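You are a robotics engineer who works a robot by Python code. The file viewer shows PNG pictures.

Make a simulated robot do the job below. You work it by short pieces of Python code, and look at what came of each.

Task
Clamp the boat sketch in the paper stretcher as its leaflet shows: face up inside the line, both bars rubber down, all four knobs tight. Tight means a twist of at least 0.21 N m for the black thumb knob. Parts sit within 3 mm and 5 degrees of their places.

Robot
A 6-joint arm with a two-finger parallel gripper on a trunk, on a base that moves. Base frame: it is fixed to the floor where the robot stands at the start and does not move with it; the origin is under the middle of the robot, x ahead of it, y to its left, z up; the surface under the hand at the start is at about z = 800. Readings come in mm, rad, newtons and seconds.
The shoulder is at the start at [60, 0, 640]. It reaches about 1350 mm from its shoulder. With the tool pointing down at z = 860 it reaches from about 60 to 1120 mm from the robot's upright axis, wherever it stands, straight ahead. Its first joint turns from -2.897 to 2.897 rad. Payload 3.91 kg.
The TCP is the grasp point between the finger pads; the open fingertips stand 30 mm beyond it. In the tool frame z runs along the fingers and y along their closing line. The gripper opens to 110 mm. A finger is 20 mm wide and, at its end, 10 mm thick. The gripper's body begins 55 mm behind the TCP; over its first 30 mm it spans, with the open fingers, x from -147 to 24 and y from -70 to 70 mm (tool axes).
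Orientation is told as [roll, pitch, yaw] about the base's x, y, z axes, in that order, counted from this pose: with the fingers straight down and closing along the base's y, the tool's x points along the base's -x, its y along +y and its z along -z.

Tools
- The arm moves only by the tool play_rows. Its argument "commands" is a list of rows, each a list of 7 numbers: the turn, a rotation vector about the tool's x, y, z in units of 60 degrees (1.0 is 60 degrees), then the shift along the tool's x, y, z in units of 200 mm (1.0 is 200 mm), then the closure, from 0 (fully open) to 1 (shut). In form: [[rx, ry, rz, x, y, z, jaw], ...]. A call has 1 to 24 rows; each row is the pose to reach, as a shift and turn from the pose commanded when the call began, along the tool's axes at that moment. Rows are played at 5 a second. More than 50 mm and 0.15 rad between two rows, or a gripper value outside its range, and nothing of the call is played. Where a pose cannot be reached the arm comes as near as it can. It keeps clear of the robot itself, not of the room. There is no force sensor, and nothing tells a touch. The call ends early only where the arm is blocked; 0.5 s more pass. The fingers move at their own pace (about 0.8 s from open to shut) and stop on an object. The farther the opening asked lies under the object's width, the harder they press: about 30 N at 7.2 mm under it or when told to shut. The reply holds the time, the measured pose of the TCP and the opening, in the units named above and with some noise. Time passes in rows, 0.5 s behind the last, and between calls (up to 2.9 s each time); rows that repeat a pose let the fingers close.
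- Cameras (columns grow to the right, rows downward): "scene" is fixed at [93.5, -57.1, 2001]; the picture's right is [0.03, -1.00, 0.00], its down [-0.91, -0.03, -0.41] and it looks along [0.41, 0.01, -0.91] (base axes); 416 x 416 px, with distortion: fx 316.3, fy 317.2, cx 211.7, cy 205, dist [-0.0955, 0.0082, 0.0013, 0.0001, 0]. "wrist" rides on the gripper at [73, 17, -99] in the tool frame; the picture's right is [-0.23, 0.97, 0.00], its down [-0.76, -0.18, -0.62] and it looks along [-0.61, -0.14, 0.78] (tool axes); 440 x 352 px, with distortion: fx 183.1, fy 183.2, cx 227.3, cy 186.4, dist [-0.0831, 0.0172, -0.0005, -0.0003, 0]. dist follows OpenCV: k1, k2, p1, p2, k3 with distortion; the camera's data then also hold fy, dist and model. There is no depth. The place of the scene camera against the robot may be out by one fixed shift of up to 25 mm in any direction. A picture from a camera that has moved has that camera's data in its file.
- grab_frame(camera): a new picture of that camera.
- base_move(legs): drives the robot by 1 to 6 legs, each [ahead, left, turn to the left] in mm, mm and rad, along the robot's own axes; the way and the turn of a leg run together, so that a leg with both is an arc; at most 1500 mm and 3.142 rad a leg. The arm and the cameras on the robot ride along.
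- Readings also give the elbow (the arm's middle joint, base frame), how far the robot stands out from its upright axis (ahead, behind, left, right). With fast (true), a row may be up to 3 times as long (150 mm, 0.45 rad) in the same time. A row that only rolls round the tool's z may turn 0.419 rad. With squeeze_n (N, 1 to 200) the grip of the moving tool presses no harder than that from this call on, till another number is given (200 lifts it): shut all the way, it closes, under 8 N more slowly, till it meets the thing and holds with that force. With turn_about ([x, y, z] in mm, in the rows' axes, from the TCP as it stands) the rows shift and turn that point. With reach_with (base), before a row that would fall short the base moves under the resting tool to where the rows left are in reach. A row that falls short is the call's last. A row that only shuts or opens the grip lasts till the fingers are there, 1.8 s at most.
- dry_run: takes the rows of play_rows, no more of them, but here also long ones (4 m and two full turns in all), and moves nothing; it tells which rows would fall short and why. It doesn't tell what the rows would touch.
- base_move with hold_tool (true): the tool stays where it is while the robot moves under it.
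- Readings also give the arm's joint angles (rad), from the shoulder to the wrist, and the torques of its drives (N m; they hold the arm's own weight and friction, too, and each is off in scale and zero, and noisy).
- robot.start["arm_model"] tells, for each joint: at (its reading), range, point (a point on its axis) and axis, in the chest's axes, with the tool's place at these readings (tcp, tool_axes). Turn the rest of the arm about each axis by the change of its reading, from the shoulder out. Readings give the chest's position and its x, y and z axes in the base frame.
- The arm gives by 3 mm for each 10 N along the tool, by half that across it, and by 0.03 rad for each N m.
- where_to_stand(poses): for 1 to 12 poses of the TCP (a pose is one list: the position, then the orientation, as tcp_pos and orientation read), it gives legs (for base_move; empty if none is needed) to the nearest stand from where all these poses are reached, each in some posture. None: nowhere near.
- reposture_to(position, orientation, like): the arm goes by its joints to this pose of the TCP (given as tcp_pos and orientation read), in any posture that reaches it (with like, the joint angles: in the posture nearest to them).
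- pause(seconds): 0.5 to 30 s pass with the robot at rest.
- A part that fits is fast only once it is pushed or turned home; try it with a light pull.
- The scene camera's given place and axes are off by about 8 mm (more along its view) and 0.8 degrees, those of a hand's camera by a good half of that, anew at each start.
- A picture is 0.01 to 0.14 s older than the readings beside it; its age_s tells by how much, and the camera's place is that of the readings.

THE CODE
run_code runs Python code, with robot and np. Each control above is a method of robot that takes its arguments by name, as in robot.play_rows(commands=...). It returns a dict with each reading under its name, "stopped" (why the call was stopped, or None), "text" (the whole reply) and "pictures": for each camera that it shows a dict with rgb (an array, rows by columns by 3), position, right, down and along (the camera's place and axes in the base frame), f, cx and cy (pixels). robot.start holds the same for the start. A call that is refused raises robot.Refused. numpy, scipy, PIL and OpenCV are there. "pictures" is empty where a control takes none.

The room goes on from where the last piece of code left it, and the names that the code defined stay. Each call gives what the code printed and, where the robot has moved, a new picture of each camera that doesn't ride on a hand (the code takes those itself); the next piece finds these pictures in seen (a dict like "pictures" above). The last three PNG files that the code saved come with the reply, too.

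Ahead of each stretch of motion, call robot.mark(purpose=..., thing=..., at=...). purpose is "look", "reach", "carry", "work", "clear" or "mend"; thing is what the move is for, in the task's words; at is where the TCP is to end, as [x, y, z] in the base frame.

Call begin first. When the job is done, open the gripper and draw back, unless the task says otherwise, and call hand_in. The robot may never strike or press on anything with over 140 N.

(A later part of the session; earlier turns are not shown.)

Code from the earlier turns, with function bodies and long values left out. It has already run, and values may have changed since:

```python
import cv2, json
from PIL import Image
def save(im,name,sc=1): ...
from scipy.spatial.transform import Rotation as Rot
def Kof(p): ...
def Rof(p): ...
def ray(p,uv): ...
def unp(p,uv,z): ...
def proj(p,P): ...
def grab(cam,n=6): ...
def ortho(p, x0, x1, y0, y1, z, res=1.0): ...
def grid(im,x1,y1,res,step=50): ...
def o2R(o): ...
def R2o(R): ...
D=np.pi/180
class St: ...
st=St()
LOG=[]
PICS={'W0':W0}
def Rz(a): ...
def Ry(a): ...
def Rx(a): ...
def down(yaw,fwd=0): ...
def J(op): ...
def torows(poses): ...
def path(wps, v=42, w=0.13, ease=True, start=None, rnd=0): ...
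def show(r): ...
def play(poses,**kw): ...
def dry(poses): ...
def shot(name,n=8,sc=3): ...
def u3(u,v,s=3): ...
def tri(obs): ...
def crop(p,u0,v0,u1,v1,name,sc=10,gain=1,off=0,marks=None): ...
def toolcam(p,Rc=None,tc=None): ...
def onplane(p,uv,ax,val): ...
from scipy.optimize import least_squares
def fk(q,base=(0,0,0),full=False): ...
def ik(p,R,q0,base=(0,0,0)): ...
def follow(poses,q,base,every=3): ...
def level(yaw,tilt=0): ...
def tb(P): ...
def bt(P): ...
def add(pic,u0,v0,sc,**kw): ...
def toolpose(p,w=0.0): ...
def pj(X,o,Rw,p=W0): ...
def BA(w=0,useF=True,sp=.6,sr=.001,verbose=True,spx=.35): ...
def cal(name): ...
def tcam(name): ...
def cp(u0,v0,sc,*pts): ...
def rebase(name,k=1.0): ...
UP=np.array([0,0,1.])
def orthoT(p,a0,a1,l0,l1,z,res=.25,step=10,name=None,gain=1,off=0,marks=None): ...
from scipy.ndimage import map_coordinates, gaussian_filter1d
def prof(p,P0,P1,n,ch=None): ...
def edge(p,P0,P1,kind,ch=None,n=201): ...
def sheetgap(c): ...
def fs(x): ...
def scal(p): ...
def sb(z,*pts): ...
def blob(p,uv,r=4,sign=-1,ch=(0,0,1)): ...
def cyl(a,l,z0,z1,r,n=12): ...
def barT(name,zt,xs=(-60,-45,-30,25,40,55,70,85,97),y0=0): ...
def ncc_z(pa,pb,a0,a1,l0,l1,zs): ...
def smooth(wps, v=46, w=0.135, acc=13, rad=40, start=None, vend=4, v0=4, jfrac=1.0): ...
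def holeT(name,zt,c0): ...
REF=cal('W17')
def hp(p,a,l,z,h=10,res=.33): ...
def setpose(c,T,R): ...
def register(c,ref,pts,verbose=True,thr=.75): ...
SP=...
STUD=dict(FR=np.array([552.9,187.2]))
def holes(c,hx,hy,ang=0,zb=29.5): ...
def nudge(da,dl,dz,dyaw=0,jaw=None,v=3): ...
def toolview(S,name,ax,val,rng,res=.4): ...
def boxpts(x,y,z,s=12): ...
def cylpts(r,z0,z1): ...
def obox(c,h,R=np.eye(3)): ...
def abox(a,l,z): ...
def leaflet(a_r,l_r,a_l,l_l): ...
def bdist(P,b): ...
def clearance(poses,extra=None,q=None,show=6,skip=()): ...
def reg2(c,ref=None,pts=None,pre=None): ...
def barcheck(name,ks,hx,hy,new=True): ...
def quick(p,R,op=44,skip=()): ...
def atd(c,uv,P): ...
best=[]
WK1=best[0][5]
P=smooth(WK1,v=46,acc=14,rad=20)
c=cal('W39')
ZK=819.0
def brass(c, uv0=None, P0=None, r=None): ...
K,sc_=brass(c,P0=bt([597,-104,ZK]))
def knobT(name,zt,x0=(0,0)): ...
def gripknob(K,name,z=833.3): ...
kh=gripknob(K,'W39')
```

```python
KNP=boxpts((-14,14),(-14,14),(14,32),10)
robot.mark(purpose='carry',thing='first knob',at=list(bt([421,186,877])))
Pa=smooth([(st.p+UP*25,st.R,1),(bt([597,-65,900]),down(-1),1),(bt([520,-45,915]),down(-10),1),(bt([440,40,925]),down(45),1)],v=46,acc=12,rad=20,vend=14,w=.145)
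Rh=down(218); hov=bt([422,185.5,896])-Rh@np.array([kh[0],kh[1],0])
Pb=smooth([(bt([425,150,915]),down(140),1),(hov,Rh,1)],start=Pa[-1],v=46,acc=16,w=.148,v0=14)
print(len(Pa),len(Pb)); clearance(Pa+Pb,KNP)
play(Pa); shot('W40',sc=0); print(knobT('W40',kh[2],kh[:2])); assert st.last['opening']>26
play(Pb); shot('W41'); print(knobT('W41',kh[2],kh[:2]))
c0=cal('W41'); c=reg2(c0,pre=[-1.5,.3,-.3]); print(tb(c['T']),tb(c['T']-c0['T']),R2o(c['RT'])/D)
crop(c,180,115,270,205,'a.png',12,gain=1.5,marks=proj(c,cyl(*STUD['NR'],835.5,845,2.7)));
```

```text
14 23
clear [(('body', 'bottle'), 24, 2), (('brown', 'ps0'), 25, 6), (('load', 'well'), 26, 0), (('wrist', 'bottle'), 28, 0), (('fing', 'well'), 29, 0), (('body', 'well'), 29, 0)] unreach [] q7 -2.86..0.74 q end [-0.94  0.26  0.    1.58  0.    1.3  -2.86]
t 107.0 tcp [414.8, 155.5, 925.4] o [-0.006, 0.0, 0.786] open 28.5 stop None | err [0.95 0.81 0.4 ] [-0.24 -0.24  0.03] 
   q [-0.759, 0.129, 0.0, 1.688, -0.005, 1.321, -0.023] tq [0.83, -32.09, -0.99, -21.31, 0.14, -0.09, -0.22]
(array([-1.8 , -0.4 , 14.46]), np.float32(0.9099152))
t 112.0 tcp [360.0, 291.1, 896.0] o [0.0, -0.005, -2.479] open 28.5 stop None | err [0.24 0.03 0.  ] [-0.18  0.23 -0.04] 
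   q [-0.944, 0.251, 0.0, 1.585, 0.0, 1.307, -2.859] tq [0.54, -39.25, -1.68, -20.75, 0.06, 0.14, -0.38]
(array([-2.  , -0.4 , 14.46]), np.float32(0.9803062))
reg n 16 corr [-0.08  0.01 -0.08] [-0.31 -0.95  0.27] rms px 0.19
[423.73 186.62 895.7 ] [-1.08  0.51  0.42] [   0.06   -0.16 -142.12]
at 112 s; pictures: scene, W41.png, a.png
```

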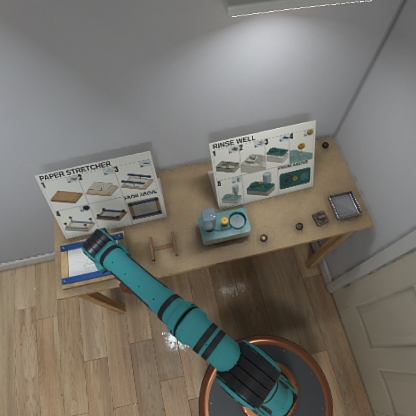

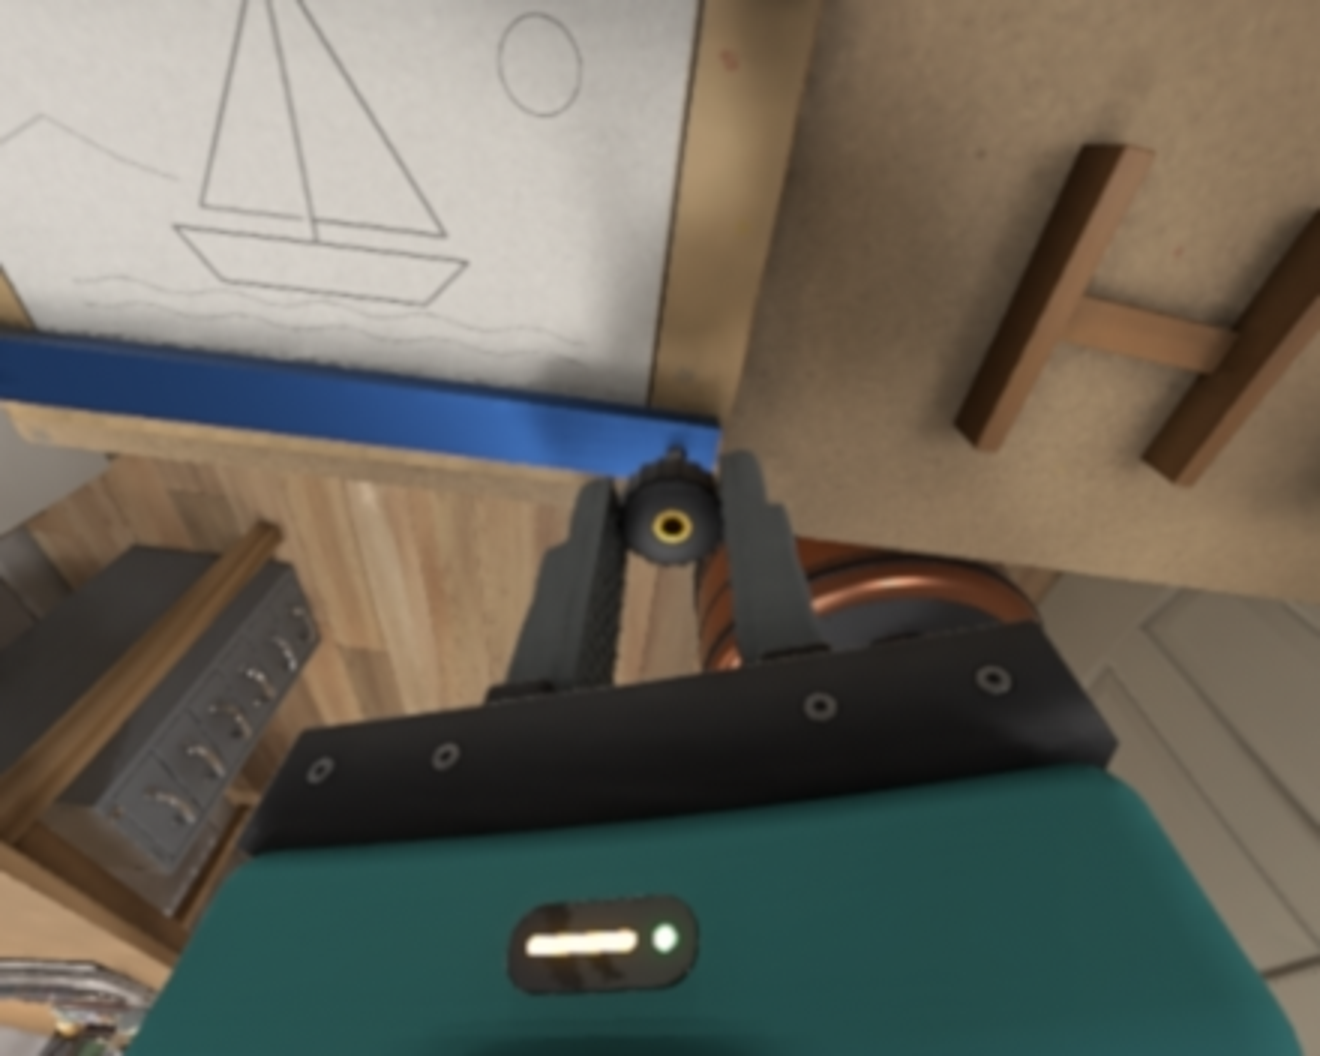

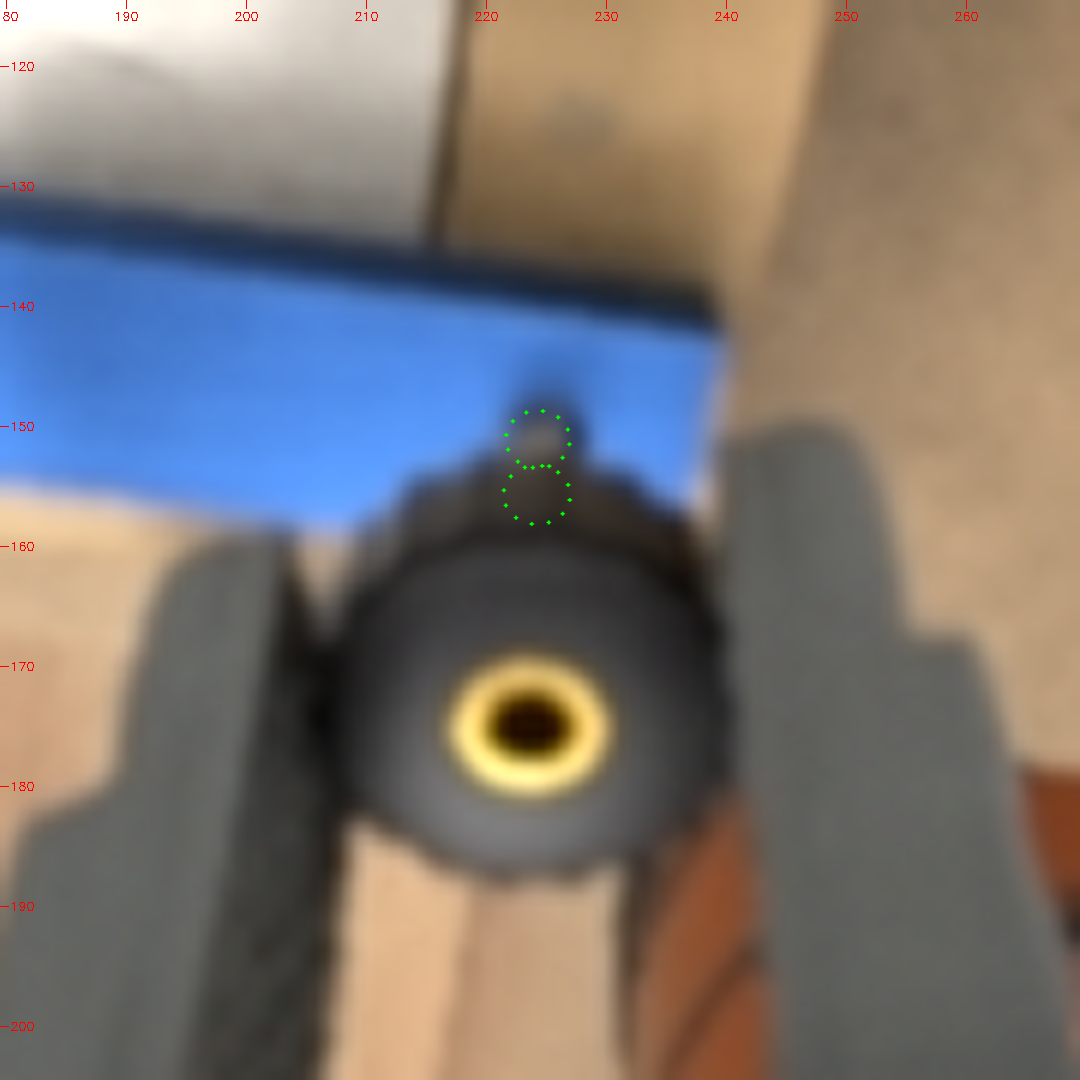

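```python
STUD['NR']=np.array([419.1,185.4]); kh=np.array([-1.9,-.4,14.46])
def knobcheck(name,k,kh,new=True,pre=(-1.5,.3,-.1),pts=None,ref=None):
    if new: shot(name,sc=0)
    c0=cal(name); c=reg2(c0,pre=pre,pts=pts,ref=ref); kt=knobT(name,kh[2],kh[:2])
    B=tb(c['T']+c['RT']@np.array([kh[0],kh[1],kh[2]+18])); e=B[:2]-STUD[k]
    print('tool',tb(c['T']),'shift',tb(c['T']-c0['T']),R2o(c['RT'])/D,'knob bottom z %.2f'%B[2],'knob-stud',e,'in hand',kt[0][:2],'%.2f'%kt[1])
    return c,e,B[2]
c,e,zb=knobcheck('W41','NR',kh,new=False)
play(path([(st.p+bt([-e[0],-e[1],-(zb-847)+4]),st.R,1,8),(st.p+bt([-e[0],-e[1],-(zb-847)]),st.R,1,3)]))
c,e,zb=knobcheck('W42','NR',kh)
```

```text
reg n 16 corr [-0.09  0.02 -0.1 ] [-0.3  -0.93  0.15] rms px 0.19
tool [423.73 186.63 895.72] shift [-1.09  0.51  0.44] [   0.07   -0.16 -142.11] knob bottom z 863.26 knob-stud [2.65 0.8 ] in hand [-1.9 -0.4] 0.98
t 113.2 tcp [358.2, 288.9, 879.2] o [0.0, -0.004, -2.479] open 28.5 stop None | err [ 0.79 -0.7  -0.54] [-0.14  0.18 -0.04] 
   q [-0.944, 0.253, 0.0, 1.613, 0.0, 1.278, -2.857] tq [0.37, -38.88, -0.79, -20.75, 0.11, -0.1, -0.35]
reg n 14 corr [-0.04 -0.02 -0.02] [-0.29 -0.75  0.03] rms px 0.20
tool [421.54 186.57 879.51] shift [-0.47  1.37  0.11] [   0.07   -0.23 -142.16] knob bottom z 847.06 knob-stud [0.43 0.73] in hand [-1.9 -0.4] 0.98
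at 113 s; pictures: scene
```

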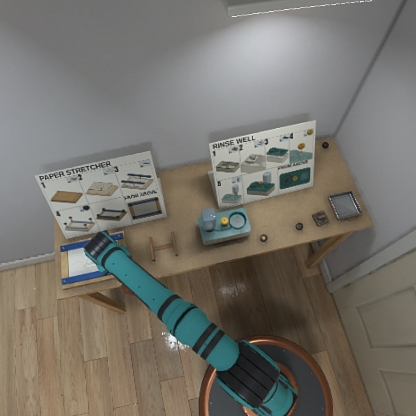

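```python
play(path([(st.p+bt([-.35,-.55,-1.5]),st.R,1,1.5),(st.p+bt([-.35,-.55,-4.2]),st.R,1,1.5)],ease=False))
c,e,zb=knobcheck('W43','NR',kh)
crop(c,190,135,260,205,'a.png',14,gain=1.8);
```

```text
t 114.1 tcp [357.8, 288.8, 875.2] o [0.002, -0.004, -2.479] open 28.5 stop None | err [ 0.58 -0.18 -0.34] [-0.23  0.11 -0.04] 
   q [-0.946, 0.253, 0.0, 1.621, 0.0, 1.269, -2.855] tq [-0.12, -38.91, -0.79, -19.66, 0.29, 0.32, -0.22]
reg n 14 corr [-0.05  0.02 -0.07] [-0.19 -0.38 -0.11] rms px 0.20
tool [420.8  186.03 874.88] shift [-0.54  0.4  -0.13] [   0.08   -0.16 -142.11] knob bottom z 842.43 knob-stud [-0.28  0.19] in hand [-2.1 -0.4] 0.98
at 114 s; pictures: scene, a.png
```

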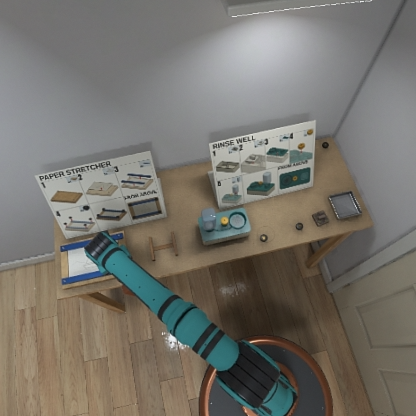

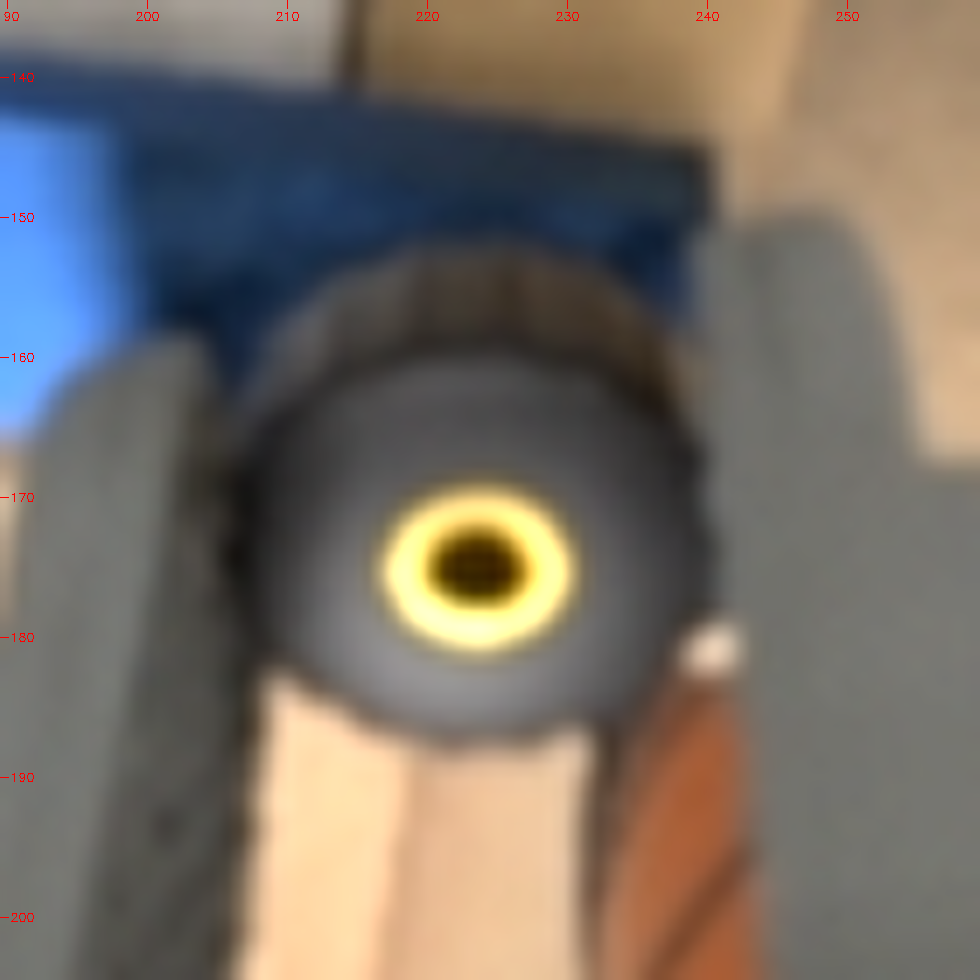

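```python
play(path([(st.p+bt([.1,0,-2.2]),st.R,1,1.2)],ease=False))
c,e,zb=knobcheck('W44','NR',kh)
```

```text
t 114.7 tcp [355.9, 289.1, 873.4] o [0.0, -0.004, -2.479] open 28.5 stop None | err [-1.42  0.09  0.06] [-0.14  0.18 -0.04] 
   q [-0.946, 0.253, 0.0, 1.621, 0.0, 1.265, -2.855] tq [0.7, -37.35, -1.26, -19.24, 0.07, 0.38, -0.29]
reg n 14 corr [ 0.05 -0.09  0.11] [-0.31 -0.45  0.4 ] rms px 0.19
tool [421.19 186.15 874.08] shift [-0.01  1.35 -0.06] [   0.08   -0.2  -142.06] knob bottom z 841.63 knob-stud [0.09 0.3 ] in hand [-1.9 -0.4] 0.98
at 115 s; pictures: scene
```

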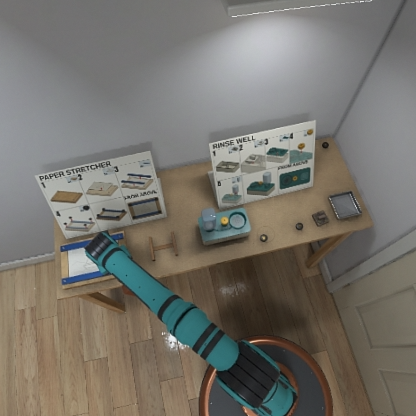

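```python
def yawof(R): return R2o(R)[2]/D
def roll(ang,e=(0,0),dz=0,jaw=None,step=.38,pre=(),post=(),shift=(0,0,0),**kw):
    # turn by ang (deg, clockwise from above) about the axis through e (tool x, y); shift is in base axes
    jaw=st.jaw if jaw is None else jaw; A=abs(ang*D); n=int(np.ceil(A/step+.9)); inc=np.ones(n); inc[0]=.6; inc[-1]=.5
    fr=np.cumsum(inc)/inc.sum(); e=np.array([e[0],e[1],0.]); sh=st.R.T@np.array(shift,float)+[0,0,dz]
    rows=[[0,0,0,0,0,0,float(j)] for j in pre]
    for f in fr: rows.append([0,0,float(f*ang/60)]+[float(x) for x in((e-Rz(f*ang*D)@e)+f*sh)/200]+[float(jaw)])
    for j in post: rows.append(rows[-1][:6]+[float(j)])
    pure=not(np.any(e) or np.any(sh))
    r=robot.play_rows(commands=rows,**({} if pure else {'fast':True}),**kw)
    st.p=st.p+st.R@(np.array(rows[-1][3:6])*200); st.R=st.R@Rz(ang*D); st.jaw=rows[-1][6]; st.last=r
    LOG.append({k:v for k,v in r.items() if k!='pictures'}); show(r)
    if r['stopped']: print(r['text']); raise RuntimeError('stopped')
    return r
robot.mark(purpose='work',thing='first knob',at=list(st.p))
roll(325,kh[:2],dz=1.0,step=.3)
c,e,zb=knobcheck('W45','NR',kh)
save(PICS['W45']['rgb'],'a.png',3)
```

```text
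t 119.3 tcp [354.7, 289.2, 874.3] o [0.004, -0.002, -1.863] open 28.5 stop None | err [-1.81 -0.65  1.96] [-0.18 -0.19  0.26] 
   q [-0.948, 0.251, 0.0, 1.627, -0.003, 1.26, 2.815] tq [0.34, -36.34, -0.95, -20.91, 0.27, -1.35, -0.29]
reg n 7 corr [ 0.51 -0.22  0.03] [-0.2  -0.11  6.25] rms px 0.11
tool [420.45 187.29 872.79] shift [ 1.77  2.37 -0.49] [   0.19   -0.08 -106.34] knob bottom z 840.33 knob-stud [0.08 0.39] in hand [-2.1 -0.4] 0.78
at 119 s; pictures: scene, a.png
```

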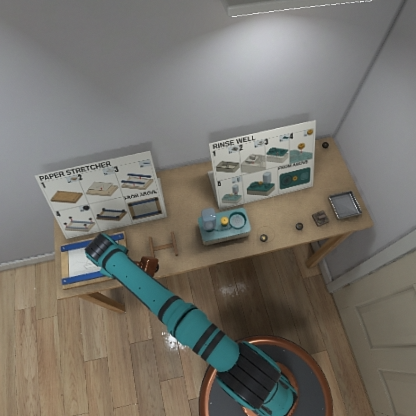

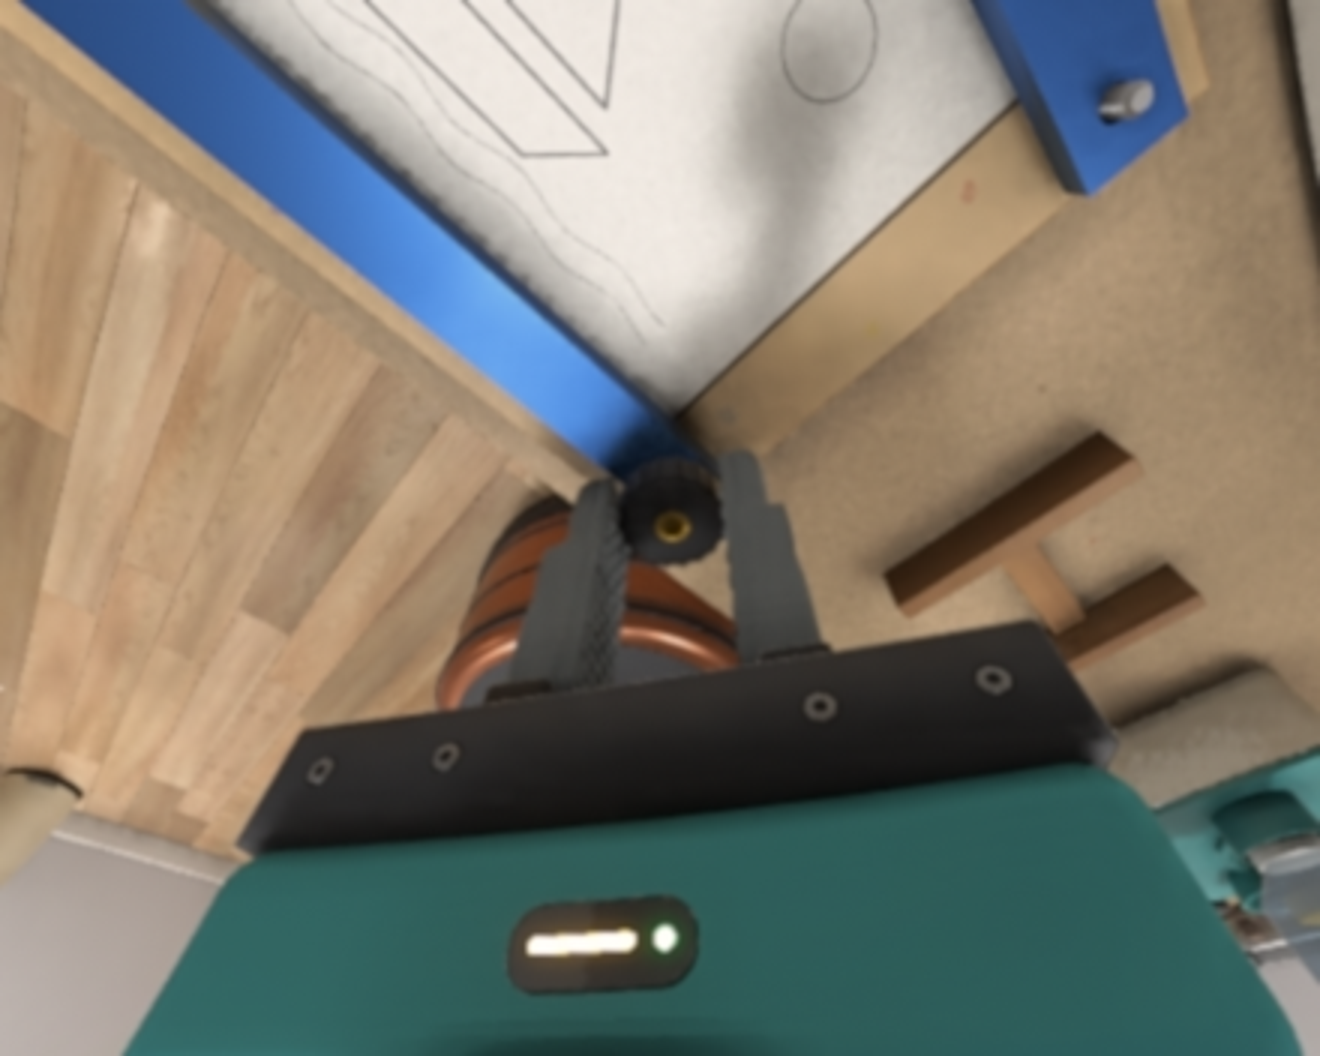

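```python
SP2=SP+[(443.5,186,825.0),(486,177,825.0),(510,197.4,825.2),(470,196.9,825.2),(450,196.7,825.2)]
SP2=SP
def matchpts(c,ref,pts,h=13,thr=.7):
    X=[];U=[]
    for a,l,z in pts:
        A=hp(ref,a,l,z,7); B=hp(c,a,l,z,h)
        if A is None: continue
        hh=h
        if B is None: B=hp(c,a,l,z,9); hh=9
        if B is None: continue
        m=cv2.matchTemplate(B,A,cv2.TM_CCOEFF_NORMED); i,j=np.unravel_index(m.argmax(),m.shape)
        if m.max()<thr or i in(0,m.shape[0]-1) or j in(0,m.shape[1]-1): continue
        di=.5*(m[i-1,j]-m[i+1,j])/(m[i-1,j]-2*m[i,j]+m[i+1,j]); dj=.5*(m[i,j-1]-m[i,j+1])/(m[i,j-1]-2*m[i,j]+m[i,j+1])
        d=np.array([(i+di)*.33,(j+dj)*.33])-(hh-7); X.append(bt([a,l,z])); U.append(pj(bt([a+d[0],l+d[1],z]),c['position'],Rof(c),c)[0])
    return np.array(X),np.array(U)
BC=bt([485,300,825]); BRD=np.array([1.5,-.5,0.])   # board shift (a, l) and turn (deg) against the reference picture
def toboard(c0,b):
    Rb=Rz(-b[2]*D); return setpose(c0,BC+Rb@(c0['T']-BC-bt([b[0],b[1],0])),Rb@c0['RT'])
def fromboard(P,b=None):
    b=BRD if b is None else b; return BC+bt([b[0],b[1],0])+Rz(b[2]*D)@(bt(P)-BC)
def track(name,pts=None,ref=None,extra=None):
    global BRD
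    c0=cal(name); x=np.r_[BRD,0,0,0]; b0=BRD.copy()
    def mk(x): return toboard(setpose(c0,c0['T']+UP*x[3],Rot.from_rotvec([x[4]/1000,x[5]/1000,0]).as_matrix()@c0['RT']),x[:3])
    for h in(15,10,9):
        X,U=matchpts(mk(x),REF if ref is None else ref,SP if pts is None else pts,h)
        if extra is not None:
            X=np.vstack([X.reshape(-1,3),bt(extra[0])]); U=np.vstack([U.reshape(-1,2),extra[1]])
        def f(x):
            q=mk(x); return np.r_[(pj(X,q['position'],Rof(q),q)-U).ravel()/.2,(x[:3]-b0)/[5,5,2],x[3]/.6,x[4:]/1.2]
        s=least_squares(f,x,loss='cauchy' if h<15 else 'soft_l1'); x=s.x
    BRD=x[:3].copy(); print('track n',len(X),'board',BRD,'dz %.2f'%x[3],'med px %.2f'%(np.median(np.abs(s.fun[:-6]))*.2))
    return mk(x)
for n in('W38','W41','W42','W43','W44','W45'):
    c=track(n); print('   ',n,tb(c['T']),tb(c['T']+c['RT']@np.array([kh[0],kh[1],kh[2]+18])),tb(fromboard([*STUD['NR'],845])))
```

```text
track n 21 board [ 2.74 -0.53 -0.11] dz 0.68 med px 0.06
    W38 [452.71 270.71 930.05] [453.01 272.68 897.59] [421.63 184.99 845.  ]
track n 16 board [ 0.85 -0.47  0.08] dz 0.29 med px 0.06
    W41 [423.81 186.66 895.57] [421.79 186.25 863.12] [420.1  184.85 845.  ]
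track n 14 board [ 0.33 -1.32  0.05] dz 0.15 med px 0.06
    W42 [421.59 186.58 879.55] [419.55 186.13 847.1 ] [419.52 184.02 845.  ]
track n 14 board [ 0.32 -0.3   0.1 ] dz 0.11 med px 0.05
    W43 [420.82 186.03 875.13] [418.83 185.56 842.67] [419.61 184.99 845.  ]
track n 14 board [ 0.11 -1.39 -0.08] dz -0.07 med px 0.05
    W44 [421.23 186.11 874.07] [419.22 185.68 841.62] [419.06 184.09 845.  ]
track n 9 board [-0.77 -2.94 -0.58] dz -0.49 med px 0.04
    W45 [420.58 187.2  872.78] [419.3  185.7  840.32] [417.18 183.13 845.  ]
at 119 s; pictures: none, as the robot has not moved
```

```python
sh=st.R@np.array([kh[0],kh[1],0])+bt([-.5,-.3,-3.0])
roll(-325,jaw=J(39),pre=[J(39)]*2,shift=sh,step=.41)
shot('W46',sc=0); c=track('W46'); 
def studT(c,k,z): return c['RT'].T@(bt([*STUD[k],z])-c['T'])
print(tb(c['T']),'stud axis in tool',studT(c,'NR',850))
def knobZ(c,k,z0):
    # height of the knob's top, from where its brass ring lies along the stud's axis
    K,s_=brass(c,P0=bt([*STUD[k],z0]),r=UP); d=(K-c['position']); d=tb(d/np.linalg.norm(d)); o=tb(c['position'])
    t=((STUD[k]-o[:2])@d[:2])/(d[:2]@d[:2]); P=o+t*d; return P[2],np.linalg.norm(P[:2]-STUD[k]),s_
print('knob top',knobZ(c,'NR',858))
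crop(c,180,135,270,205,'a.png',12,gain=1.6,marks=proj(c,bt([*STUD['NR'],858.4])));
```

```text
t 123.6 tcp [354.0, 288.2, 870.3] o [0.004, -0.001, -2.478] open 39.6 stop None | err [-1.17  0.47  0.96] [-0.22 -0.1   0.02] 
   q [-0.948, 0.25, 0.0, 1.635, -0.003, 1.253, -2.855] tq [0.83, -37.45, -1.22, -21.64, 0.18, 0.08, -0.4]
track n 14 board [-1.4  -1.95 -0.47] dz -0.64 med px 0.08
[419.84 185.68 868.89] stud axis in tool [-0.79 -0.12 18.89]
knob top (np.float64(858.3964327163571), np.float64(0.34515997766817413), np.float32(0.98751))
at 124 s; pictures: scene, a.png
```

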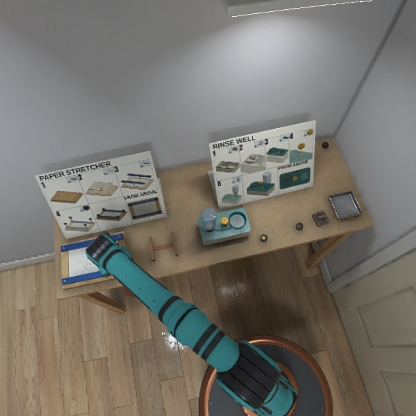

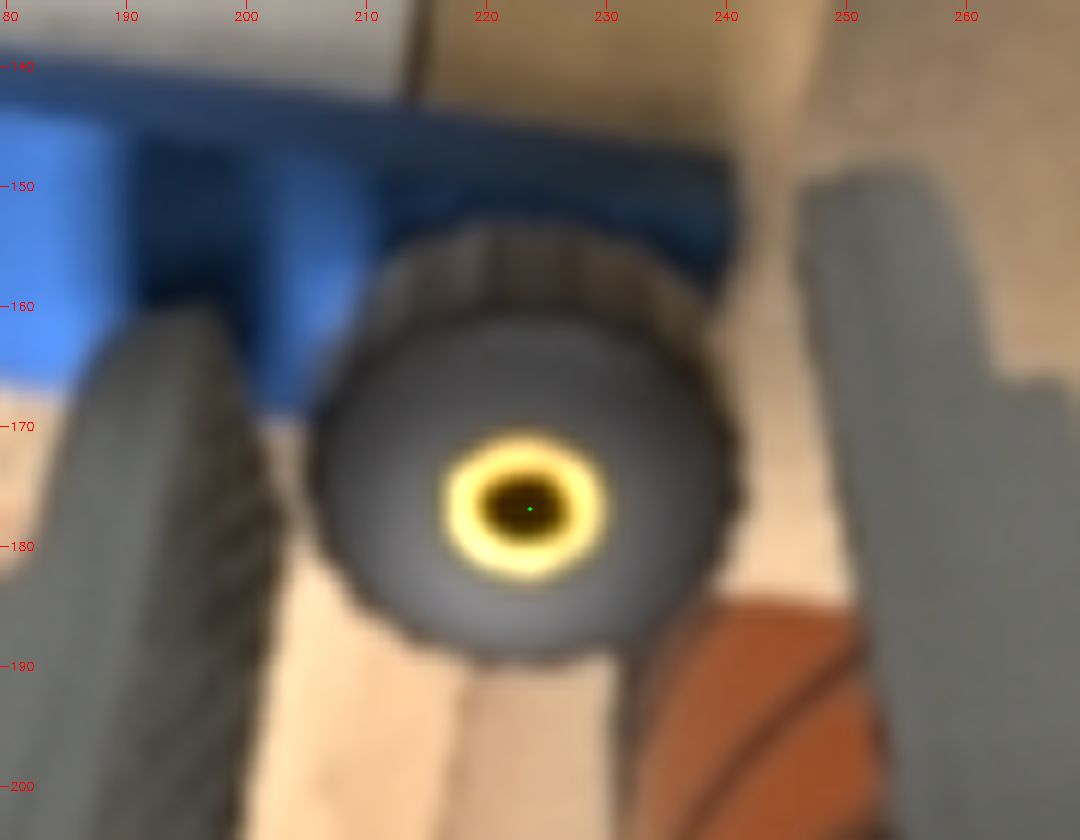

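```python
cnt=[46]
def nm():
    cnt[0]+=1; return 'W%d'%cnt[0]
def look(k,z0,**kw):
    n=nm(); shot(n,n=4,sc=0); c=track(n,**kw); kz=knobZ(c,k,z0)
    print('   ',n,'tool',tb(c['T']),'axis in tool',studT(c,k,850)[:2],'knob top %.2f (miss %.2f, %.2f)'%kz); return c,kz[0]
sh=st.R@np.array([-.5,0,0])
roll(325,jaw=1.0,pre=[1.0],dz=1.0,step=.41,squeeze_n=12)
c,zk=look('NR',857.5)
roll(-325,jaw=J(38),pre=[J(38)],shift=sh+UP*.8,step=.41)
c,zk=look('NR',zk)
crop(c,180,135,270,205,'a.png',12,gain=1.6);
```

```text
t 128.1 tcp [354.7, 288.7, 869.5] o [-0.001, 0.004, -1.864] open 28.7 stop None | err [-0.47  0.97  1.16] [ 0.24 -0.01  0.2 ] 
   q [-0.946, 0.25, 0.0, 1.637, 0.002, 1.248, 2.812] tq [2.23, -38.79, -1.13, -21.02, 0.03, 0.15, -0.25]
track n 9 board [-0.46 -2.79 -0.58] dz -0.88 med px 0.10
    W47 tool [420.32 186.54 868.42] axis in tool [-1.67 -0.43] knob top 857.50 (miss 0.00, 0.85)
t 132.1 tcp [356.3, 287.4, 869.2] o [-0.004, -0.001, -2.473] open 37.9 stop None | err [ 1.52 -0.02  0.06] [0.14 0.19 0.31] 
   q [-0.944, 0.25, 0.0, 1.637, 0.003, 1.253, -2.866] tq [0.16, -37.69, -0.98, -20.42, 0.09, 0.05, -0.17]
track n 15 board [-1.02 -0.91 -0.37] dz -1.04 med px 0.08
    W48 tool [420.88 184.54 868.82] axis in tool [-1.27 -1.45] knob top 857.54 (miss 0.45, 0.98)
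at 132 s; pictures: scene, a.png
```

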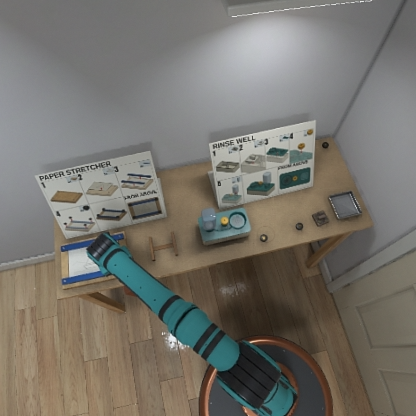

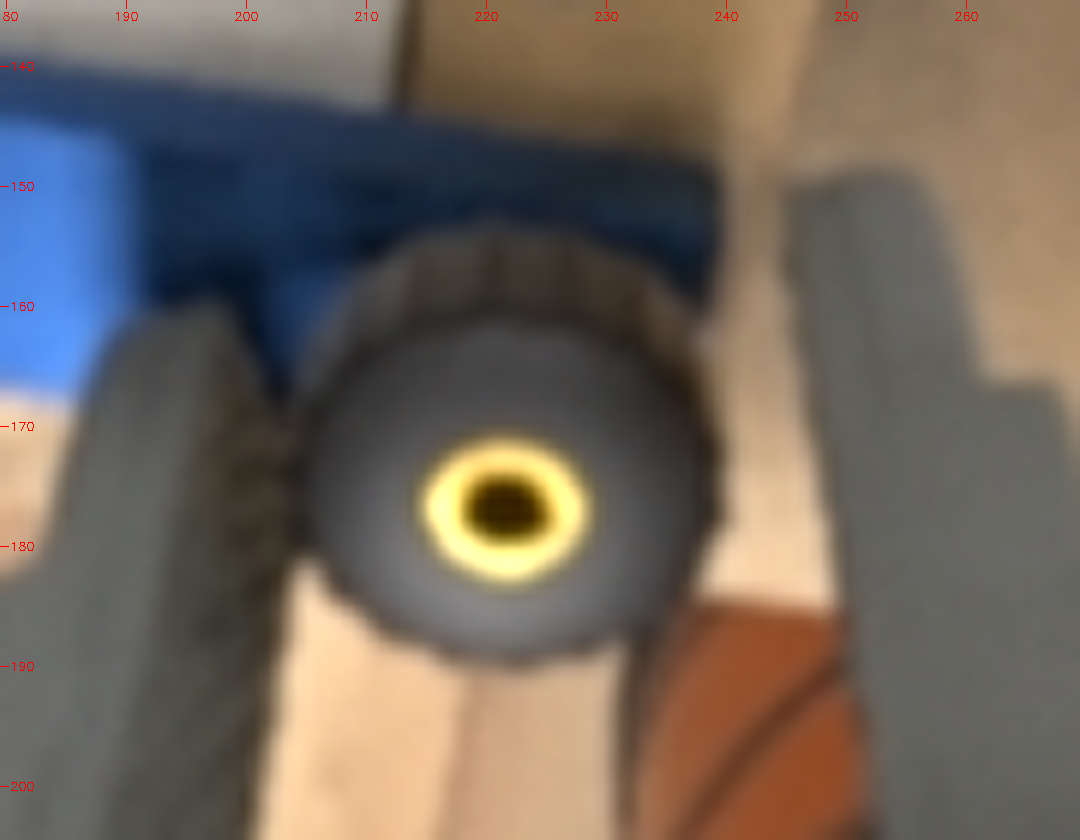

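```python
tq0=np.array([l['joint torques'][6] for l in LOG]); print('j7 zero',tq0.mean(),tq0.std()); TQ0=tq0.mean()
def cycles(k,zk,ang,n,zstop,sq=12,**kw):
    for i in range(n):
        b0=BRD.copy()
        r=roll(ang,jaw=1.0,pre=[1.0],step=.415,squeeze_n=sq); t=r['joint torques'][6]-TQ0
        c,z1=look(k,zk-.5,**kw); print('    twist %.2f  drop %.2f'%(t,zk-z1)); zk=z1
        if abs(t)>.2 or abs(BRD[2]-b0[2])>1: return c,zk,'loaded'
        roll(-ang,jaw=J(38),pre=[J(38)],step=.415)
        c,zk=look(k,zk,**kw)
        if zk<zstop: break
    return c,zk,'open'
c,zk,s_=cycles('NR',zk,325,3,854.6); print(s_)
crop(c,180,135,270,205,'a.png',12,gain=1.6);
```

```text
j7 zero -0.2315686274509804 0.0904102317005953
t 136.7 tcp [355.0, 288.0, 869.5] o [0.002, -0.001, -1.867] open 28.2 stop None | err [0.22 0.58 0.36] [-0.09 -0.09  0.03] 
   q [-0.948, 0.25, 0.0, 1.637, -0.002, 1.25, 2.815] tq [1.08, -41.34, -0.93, -22.41, -0.33, 0.2, -0.23]
track n 9 board [-0.62 -2.78 -0.47] dz -0.86 med px 0.07
    W49 tool [420.37 186.92 868.07] axis in tool [-1.99 -0.33] knob top 856.18 (miss 0.14, 0.78)
    twist 0.00  drop 1.36
t 140.8 tcp [353.5, 287.7, 869.9] o [-0.008, 0.0, -2.479] open 38.4 stop None | err [-1.28  0.28  0.76] [ 0.36  0.28 -0.04] 
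   q [-0.944, 0.248, 0.0, 1.637, 0.005, 1.251, -2.861] tq [0.04, -37.82, -0.85, -20.06, 0.1, 0.18, -0.27]
track n 14 board [-1.07 -2.23 -0.44] dz -0.71 med px 0.05
    W50 tool [420.48 185.74 869.37] axis in tool [-1.4  -0.12] knob top 856.59 (miss 0.34, 0.98)
t 145.0 tcp [354.8, 287.6, 869.1] o [-0.002, -0.001, -1.867] open 28.2 stop None | err [ 0.02  0.18 -0.04] [-0.02  0.13  0.03] 
   q [-0.946, 0.248, 0.0, 1.639, 0.0, 1.25, 2.815] tq [1.5, -38.97, -1.08, -21.59, -0.05, 0.21, -0.13]
track n 8 board [-1.27 -2.99 -0.59] dz 0.00 med px 0.08
    W51 tool [420.24 186.29 868.08] axis in tool [-1.36 -0.51] knob top 855.46 (miss 0.04, 0.79)
    twist 0.10  drop 1.13
t 149.1 tcp [354.6, 287.8, 869.6] o [-0.005, 0.0, -2.473] open 38.2 stop None | err [-0.18  0.38  0.46] [0.23 0.18 0.31] 
   q [-0.946, 0.248, 0.0, 1.637, 0.005, 1.251, -2.866] tq [-0.58, -38.29, -0.36, -19.98, 0.0, -0.03, -0.22]
track n 14 board [-1.2  -1.94 -0.45] dz -0.14 med px 0.06
    W52 tool [420.49 185.95 869.06] axis in tool [-1.49  0.02] knob top 855.86 (miss 0.34, 0.97)
t 153.4 tcp [355.2, 289.4, 869.8] o [0.002, 0.002, -1.857] open 28.9 stop None | err [0.42 1.98 0.66] [ 0.08 -0.14  0.6 ] 
   q [-0.948, 0.25, 0.0, 1.635, -0.002, 1.251, 2.808] tq [-0.04, -38.82, -1.57, -20.69, -0.05, 0.37, -0.1]
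track n 9 board [-0.26 -2.62 -0.73] dz -1.04 med px 0.05
    W53 tool [420.85 187.54 868.72] axis in tool [-2.78 -0.44] knob top 854.73 (miss 0.03, 0.81)
    twist 0.13  drop 1.13
t 157.5 tcp [354.2, 287.0, 868.8] o [-0.002, -0.004, -2.472] open 37.8 stop None | err [-0.58 -0.42 -0.34] [-0.05  0.25  0.36] 
   q [-0.946, 0.25, 0.0, 1.637, 0.003, 1.255, -2.864] tq [-0.26, -38.2, -1.49, -21.04, 0.0, -0.04, -0.24]
track n 15 board [-1.55 -2.81 -0.56] dz 0.25 med px 0.06
    W54 tool [420.61 185.95 869.18] axis in tool [-1.52 -0.07] knob top 855.25 (miss 0.16, 0.98)
open
at 157 s; pictures: scene, a.png
```

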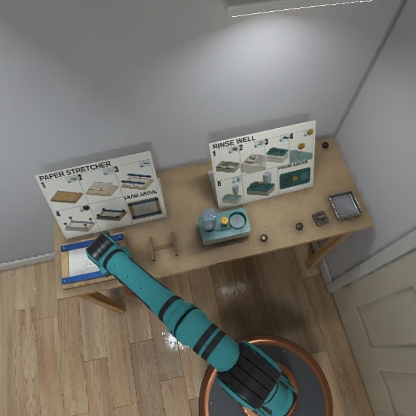

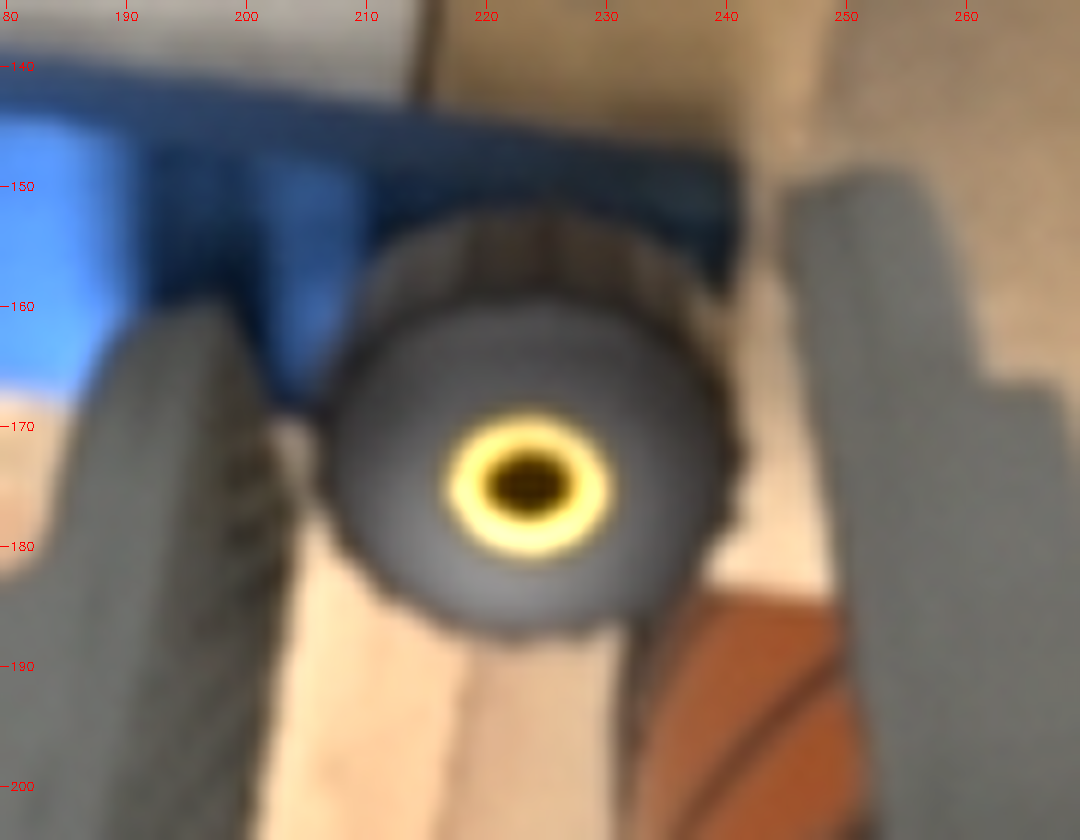

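```python
def twistread(n=4):
    v=[st.last['joint torques'][6]]; y=[]
    for i in range(n):
        r=robot.pause(seconds=.5); v.append(r['joint torques'][6]); y.append(Rot.from_matrix(o2R(r['orientation'])@st.R.T).as_rotvec()[2]/D)
    st.last=r; print('    twist',np.array(v)-TQ0,'mean %.2f'%(np.mean(v)-TQ0),'yaw lag',np.array(y)); return np.mean(v)-TQ0
roll(8,jaw=1.0,pre=[1.0],step=.07,squeeze_n=24); c,zk=look('NR',855.2); a=crop(c,195,145,255,195,None,12,gain=1.8); t=twistread(2)
roll(10,step=.07); c,zk=look('NR',855.2); b=crop(c,195,145,255,195,None,12,gain=1.8); t=twistread(2)
Image.fromarray(np.hstack([a,b])).save('a.png')
```

```text
t 159.0 tcp [354.4, 286.9, 869.1] o [-0.006, 0.0, -2.613] open 28.4 stop None | err [-0.38 -0.52 -0.04] [0.3  0.17 0.29] 
   q [-0.944, 0.248, 0.0, 1.639, 0.003, 1.25, -2.724] tq [2.84, -39.37, -0.69, -20.62, -0.43, 0.14, -0.12]
track n 16 board [-0.86 -2.44 -0.86] dz 0.82 med px 0.07
    W55 tool [420.92 185.53 868.89] axis in tool [-1.82 -0.3 ] knob top 855.12 (miss 0.19, 0.95)
    twist [0.11 0.1  0.06] mean 0.09 yaw lag [0.17 0.17]
t 161.2 tcp [354.3, 286.8, 869.1] o [-0.004, -0.003, -2.784] open 27.7 stop None | err [-0.48 -0.62 -0.04] [0.16 0.24 0.49] 
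   q [-0.946, 0.25, 0.0, 1.637, 0.005, 1.253, -2.553] tq [3.09, -36.53, -1.69, -20.21, -0.34, -0.27, -0.07]
track n 20 board [-1.19 -2.5  -0.92] dz 0.15 med px 0.07
    W56 tool [420.78 185.25 868.85] axis in tool [-1.6  -0.26] knob top 855.17 (miss 0.20, 0.87)
    twist [0.16 0.23 0.01] mean 0.13 yaw lag [0.2  0.09]
at 162 s; pictures: scene, a.png
```

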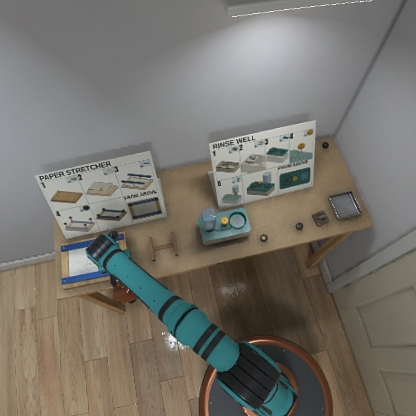

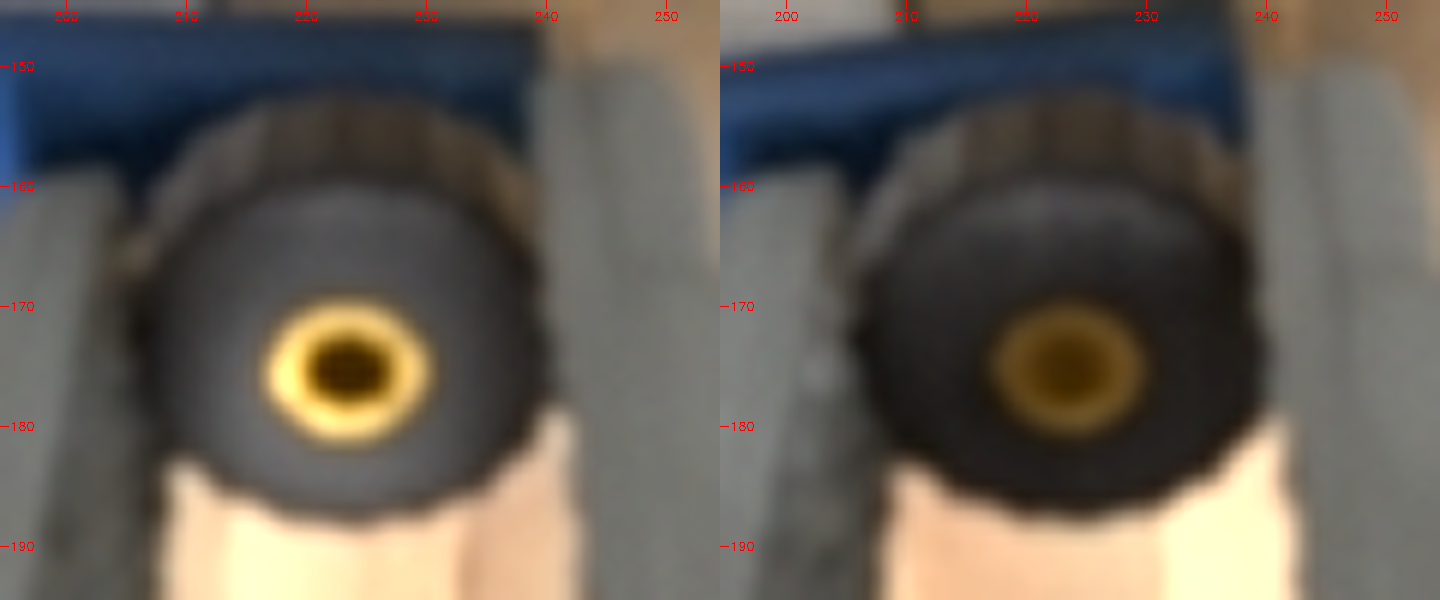

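```python
ims=[b]
for i in range(2):
    b0=BRD.copy(); roll(20,step=.12); c,zk=look('NR',855.2); ims.append(crop(c,195,145,255,195,None,12,gain=1.8)); t=twistread(2)
    if t>.3 or abs(BRD[2]-b0[2])>1: break
Image.fromarray(np.hstack(ims)).save('a.png')
```

```text
t 163.4 tcp [354.1, 286.9, 869.1] o [0.002, 0.002, -3.128] open 27.7 stop None | err [-0.68 -0.52 -0.04] [-0.11 -0.12  0.78] 
   q [-0.948, 0.248, 0.0, 1.637, -0.003, 1.253, -2.204] tq [1.83, -38.92, -1.46, -21.46, 0.43, 0.31, -0.13]
track n 23 board [-1.33 -2.27 -0.95] dz 0.26 med px 0.06
    W57 tool [420.45 184.71 868.94] axis in tool [-1.52 -0.41] knob top 854.92 (miss 0.04, 0.88)
    twist [0.1  0.15 0.14] mean 0.13 yaw lag [0.44 0.44]
t 165.6 tcp [354.2, 286.9, 869.1] o [0.003, -0.001, 2.807] open 28.1 stop None | err [-0.58 -0.52 -0.04] [-0.14  0.11  0.83] 
   q [-0.946, 0.25, 0.0, 1.635, 0.0, 1.257, -1.857] tq [0.22, -40.16, -1.3, -20.66, 0.54, -0.36, -0.01]
track n 22 board [-0.24 -1.31 -1.01] dz 0.31 med px 0.05
    W58 tool [420.22 184.24 868.81] axis in tool [-1.56 -0.43] knob top 854.81 (miss 0.06, 0.88)
    twist [0.22 0.14 0.18] mean 0.18 yaw lag [0.49 0.49]
at 167 s; pictures: scene
```

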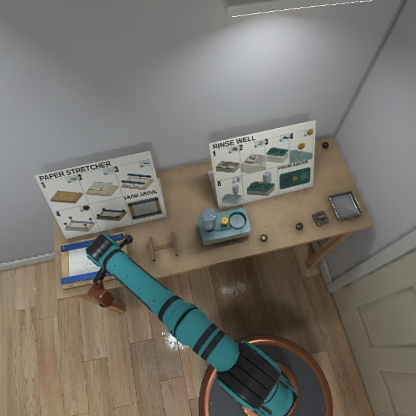

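```python
def ribs(name,zt,k=(-1.3,-.4),rad=13.9):
    T=tcam(name); th=np.arange(-75,76,.5); g=np.log(T['rgb'].astype(float).mean(2)+2); rows=[]
    kt=knobT(name,zt,k)[0]
    for dz in np.arange(0,14,.25):
        P=np.c_[kt[0]+rad*np.cos((th+14)*D),kt[1]+rad*np.sin((th+14)*D),np.full(len(th),zt+dz)]; uv=pj(P,T['position'],Rof(T),T)
        rows.append(map_coordinates(g,[uv[:,1],uv[:,0]],order=3))
    A=np.array(rows); A=A-gaussian_filter1d(A,25,axis=1); return A
def ribpic(names,zt=13.8,out='a.png'):
    ims=[]
    for n in names:
        A=ribs(n,zt); im=cv2.resize((A*500+128).clip(0,255).astype(np.uint8),None,fx=4,fy=2); cv2.putText(im,n,(2,14),0,.5,255,2); ims.append(im)
        v=A[16:40].mean(0)[60:240]; th=np.arange(180)*.5; f=[(N,np.abs((v*np.hanning(180)*np.exp(-1j*N*th*D)).sum())) for N in range(10,30)]; N=max(f,key=lambda x:x[1])[0]
        print(n,'N',N,'phase(18) %.1f deg'%(np.angle((v*np.hanning(180)*np.exp(-1j*18*th*D)).sum())/18/D))
    Image.fromarray(np.vstack(ims)).save(out)
ribpic(['W44','W53','W54','W55','W56','W57','W58'])
```

```text
W44 N 19 phase(18) -1.2 deg
W53 N 18 phase(18) 5.9 deg
W54 N 18 phase(18) 0.3 deg
W55 N 19 phase(18) 6.6 deg
W56 N 18 phase(18) -8.4 deg
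W57 N 18 phase(18) -6.6 deg
W58 N 18 phase(18) -6.5 deg
at 167 s; pictures: a.png
```

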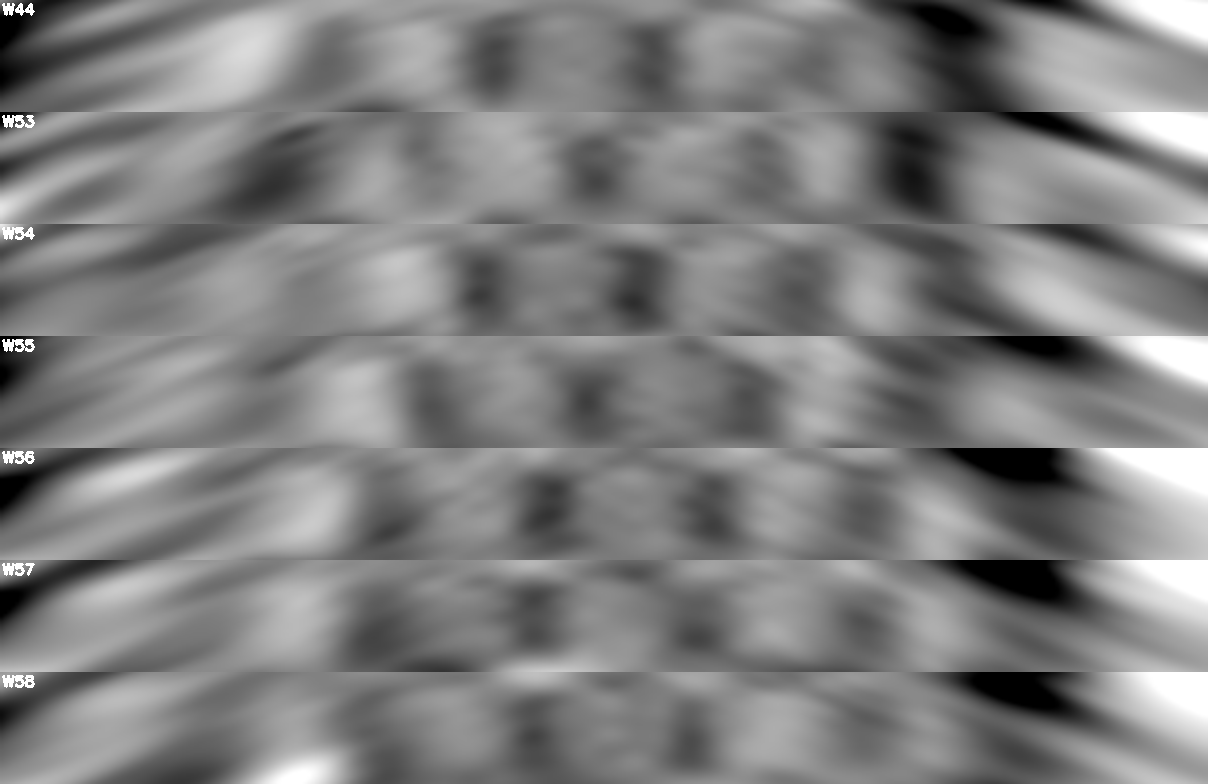

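```python
roll(10,step=.1); c,zk=look('NR',855.0); t=twistread(3); ribpic(['W57','W58','W59'])
```

```text
t 167.6 tcp [354.3, 286.9, 869.1] o [0.006, -0.003, 2.63] open 28.1 stop None | err [-0.48 -0.52 -0.04] [-0.21  0.32  0.69] 
   q [-0.946, 0.25, 0.0, 1.635, 0.002, 1.258, -1.684] tq [3.52, -39.41, -1.08, -22.0, -0.05, -0.5, -0.01]
track n 19 board [ 0.17 -1.32 -0.95] dz 0.00 med px 0.04
    W59 tool [419.93 183.88 868.97] axis in tool [-1.61 -0.64] knob top 854.81 (miss 0.15, 0.85)
    twist [ 0.22  0.04 -0.02  0.09] mean 0.08 yaw lag [0.57 0.46 0.46]
W57 N 18 phase(18) -6.6 deg
W58 N 18 phase(18) -6.5 deg
W59 N 18 phase(18) -6.1 deg
at 169 s; pictures: scene, a.png
```

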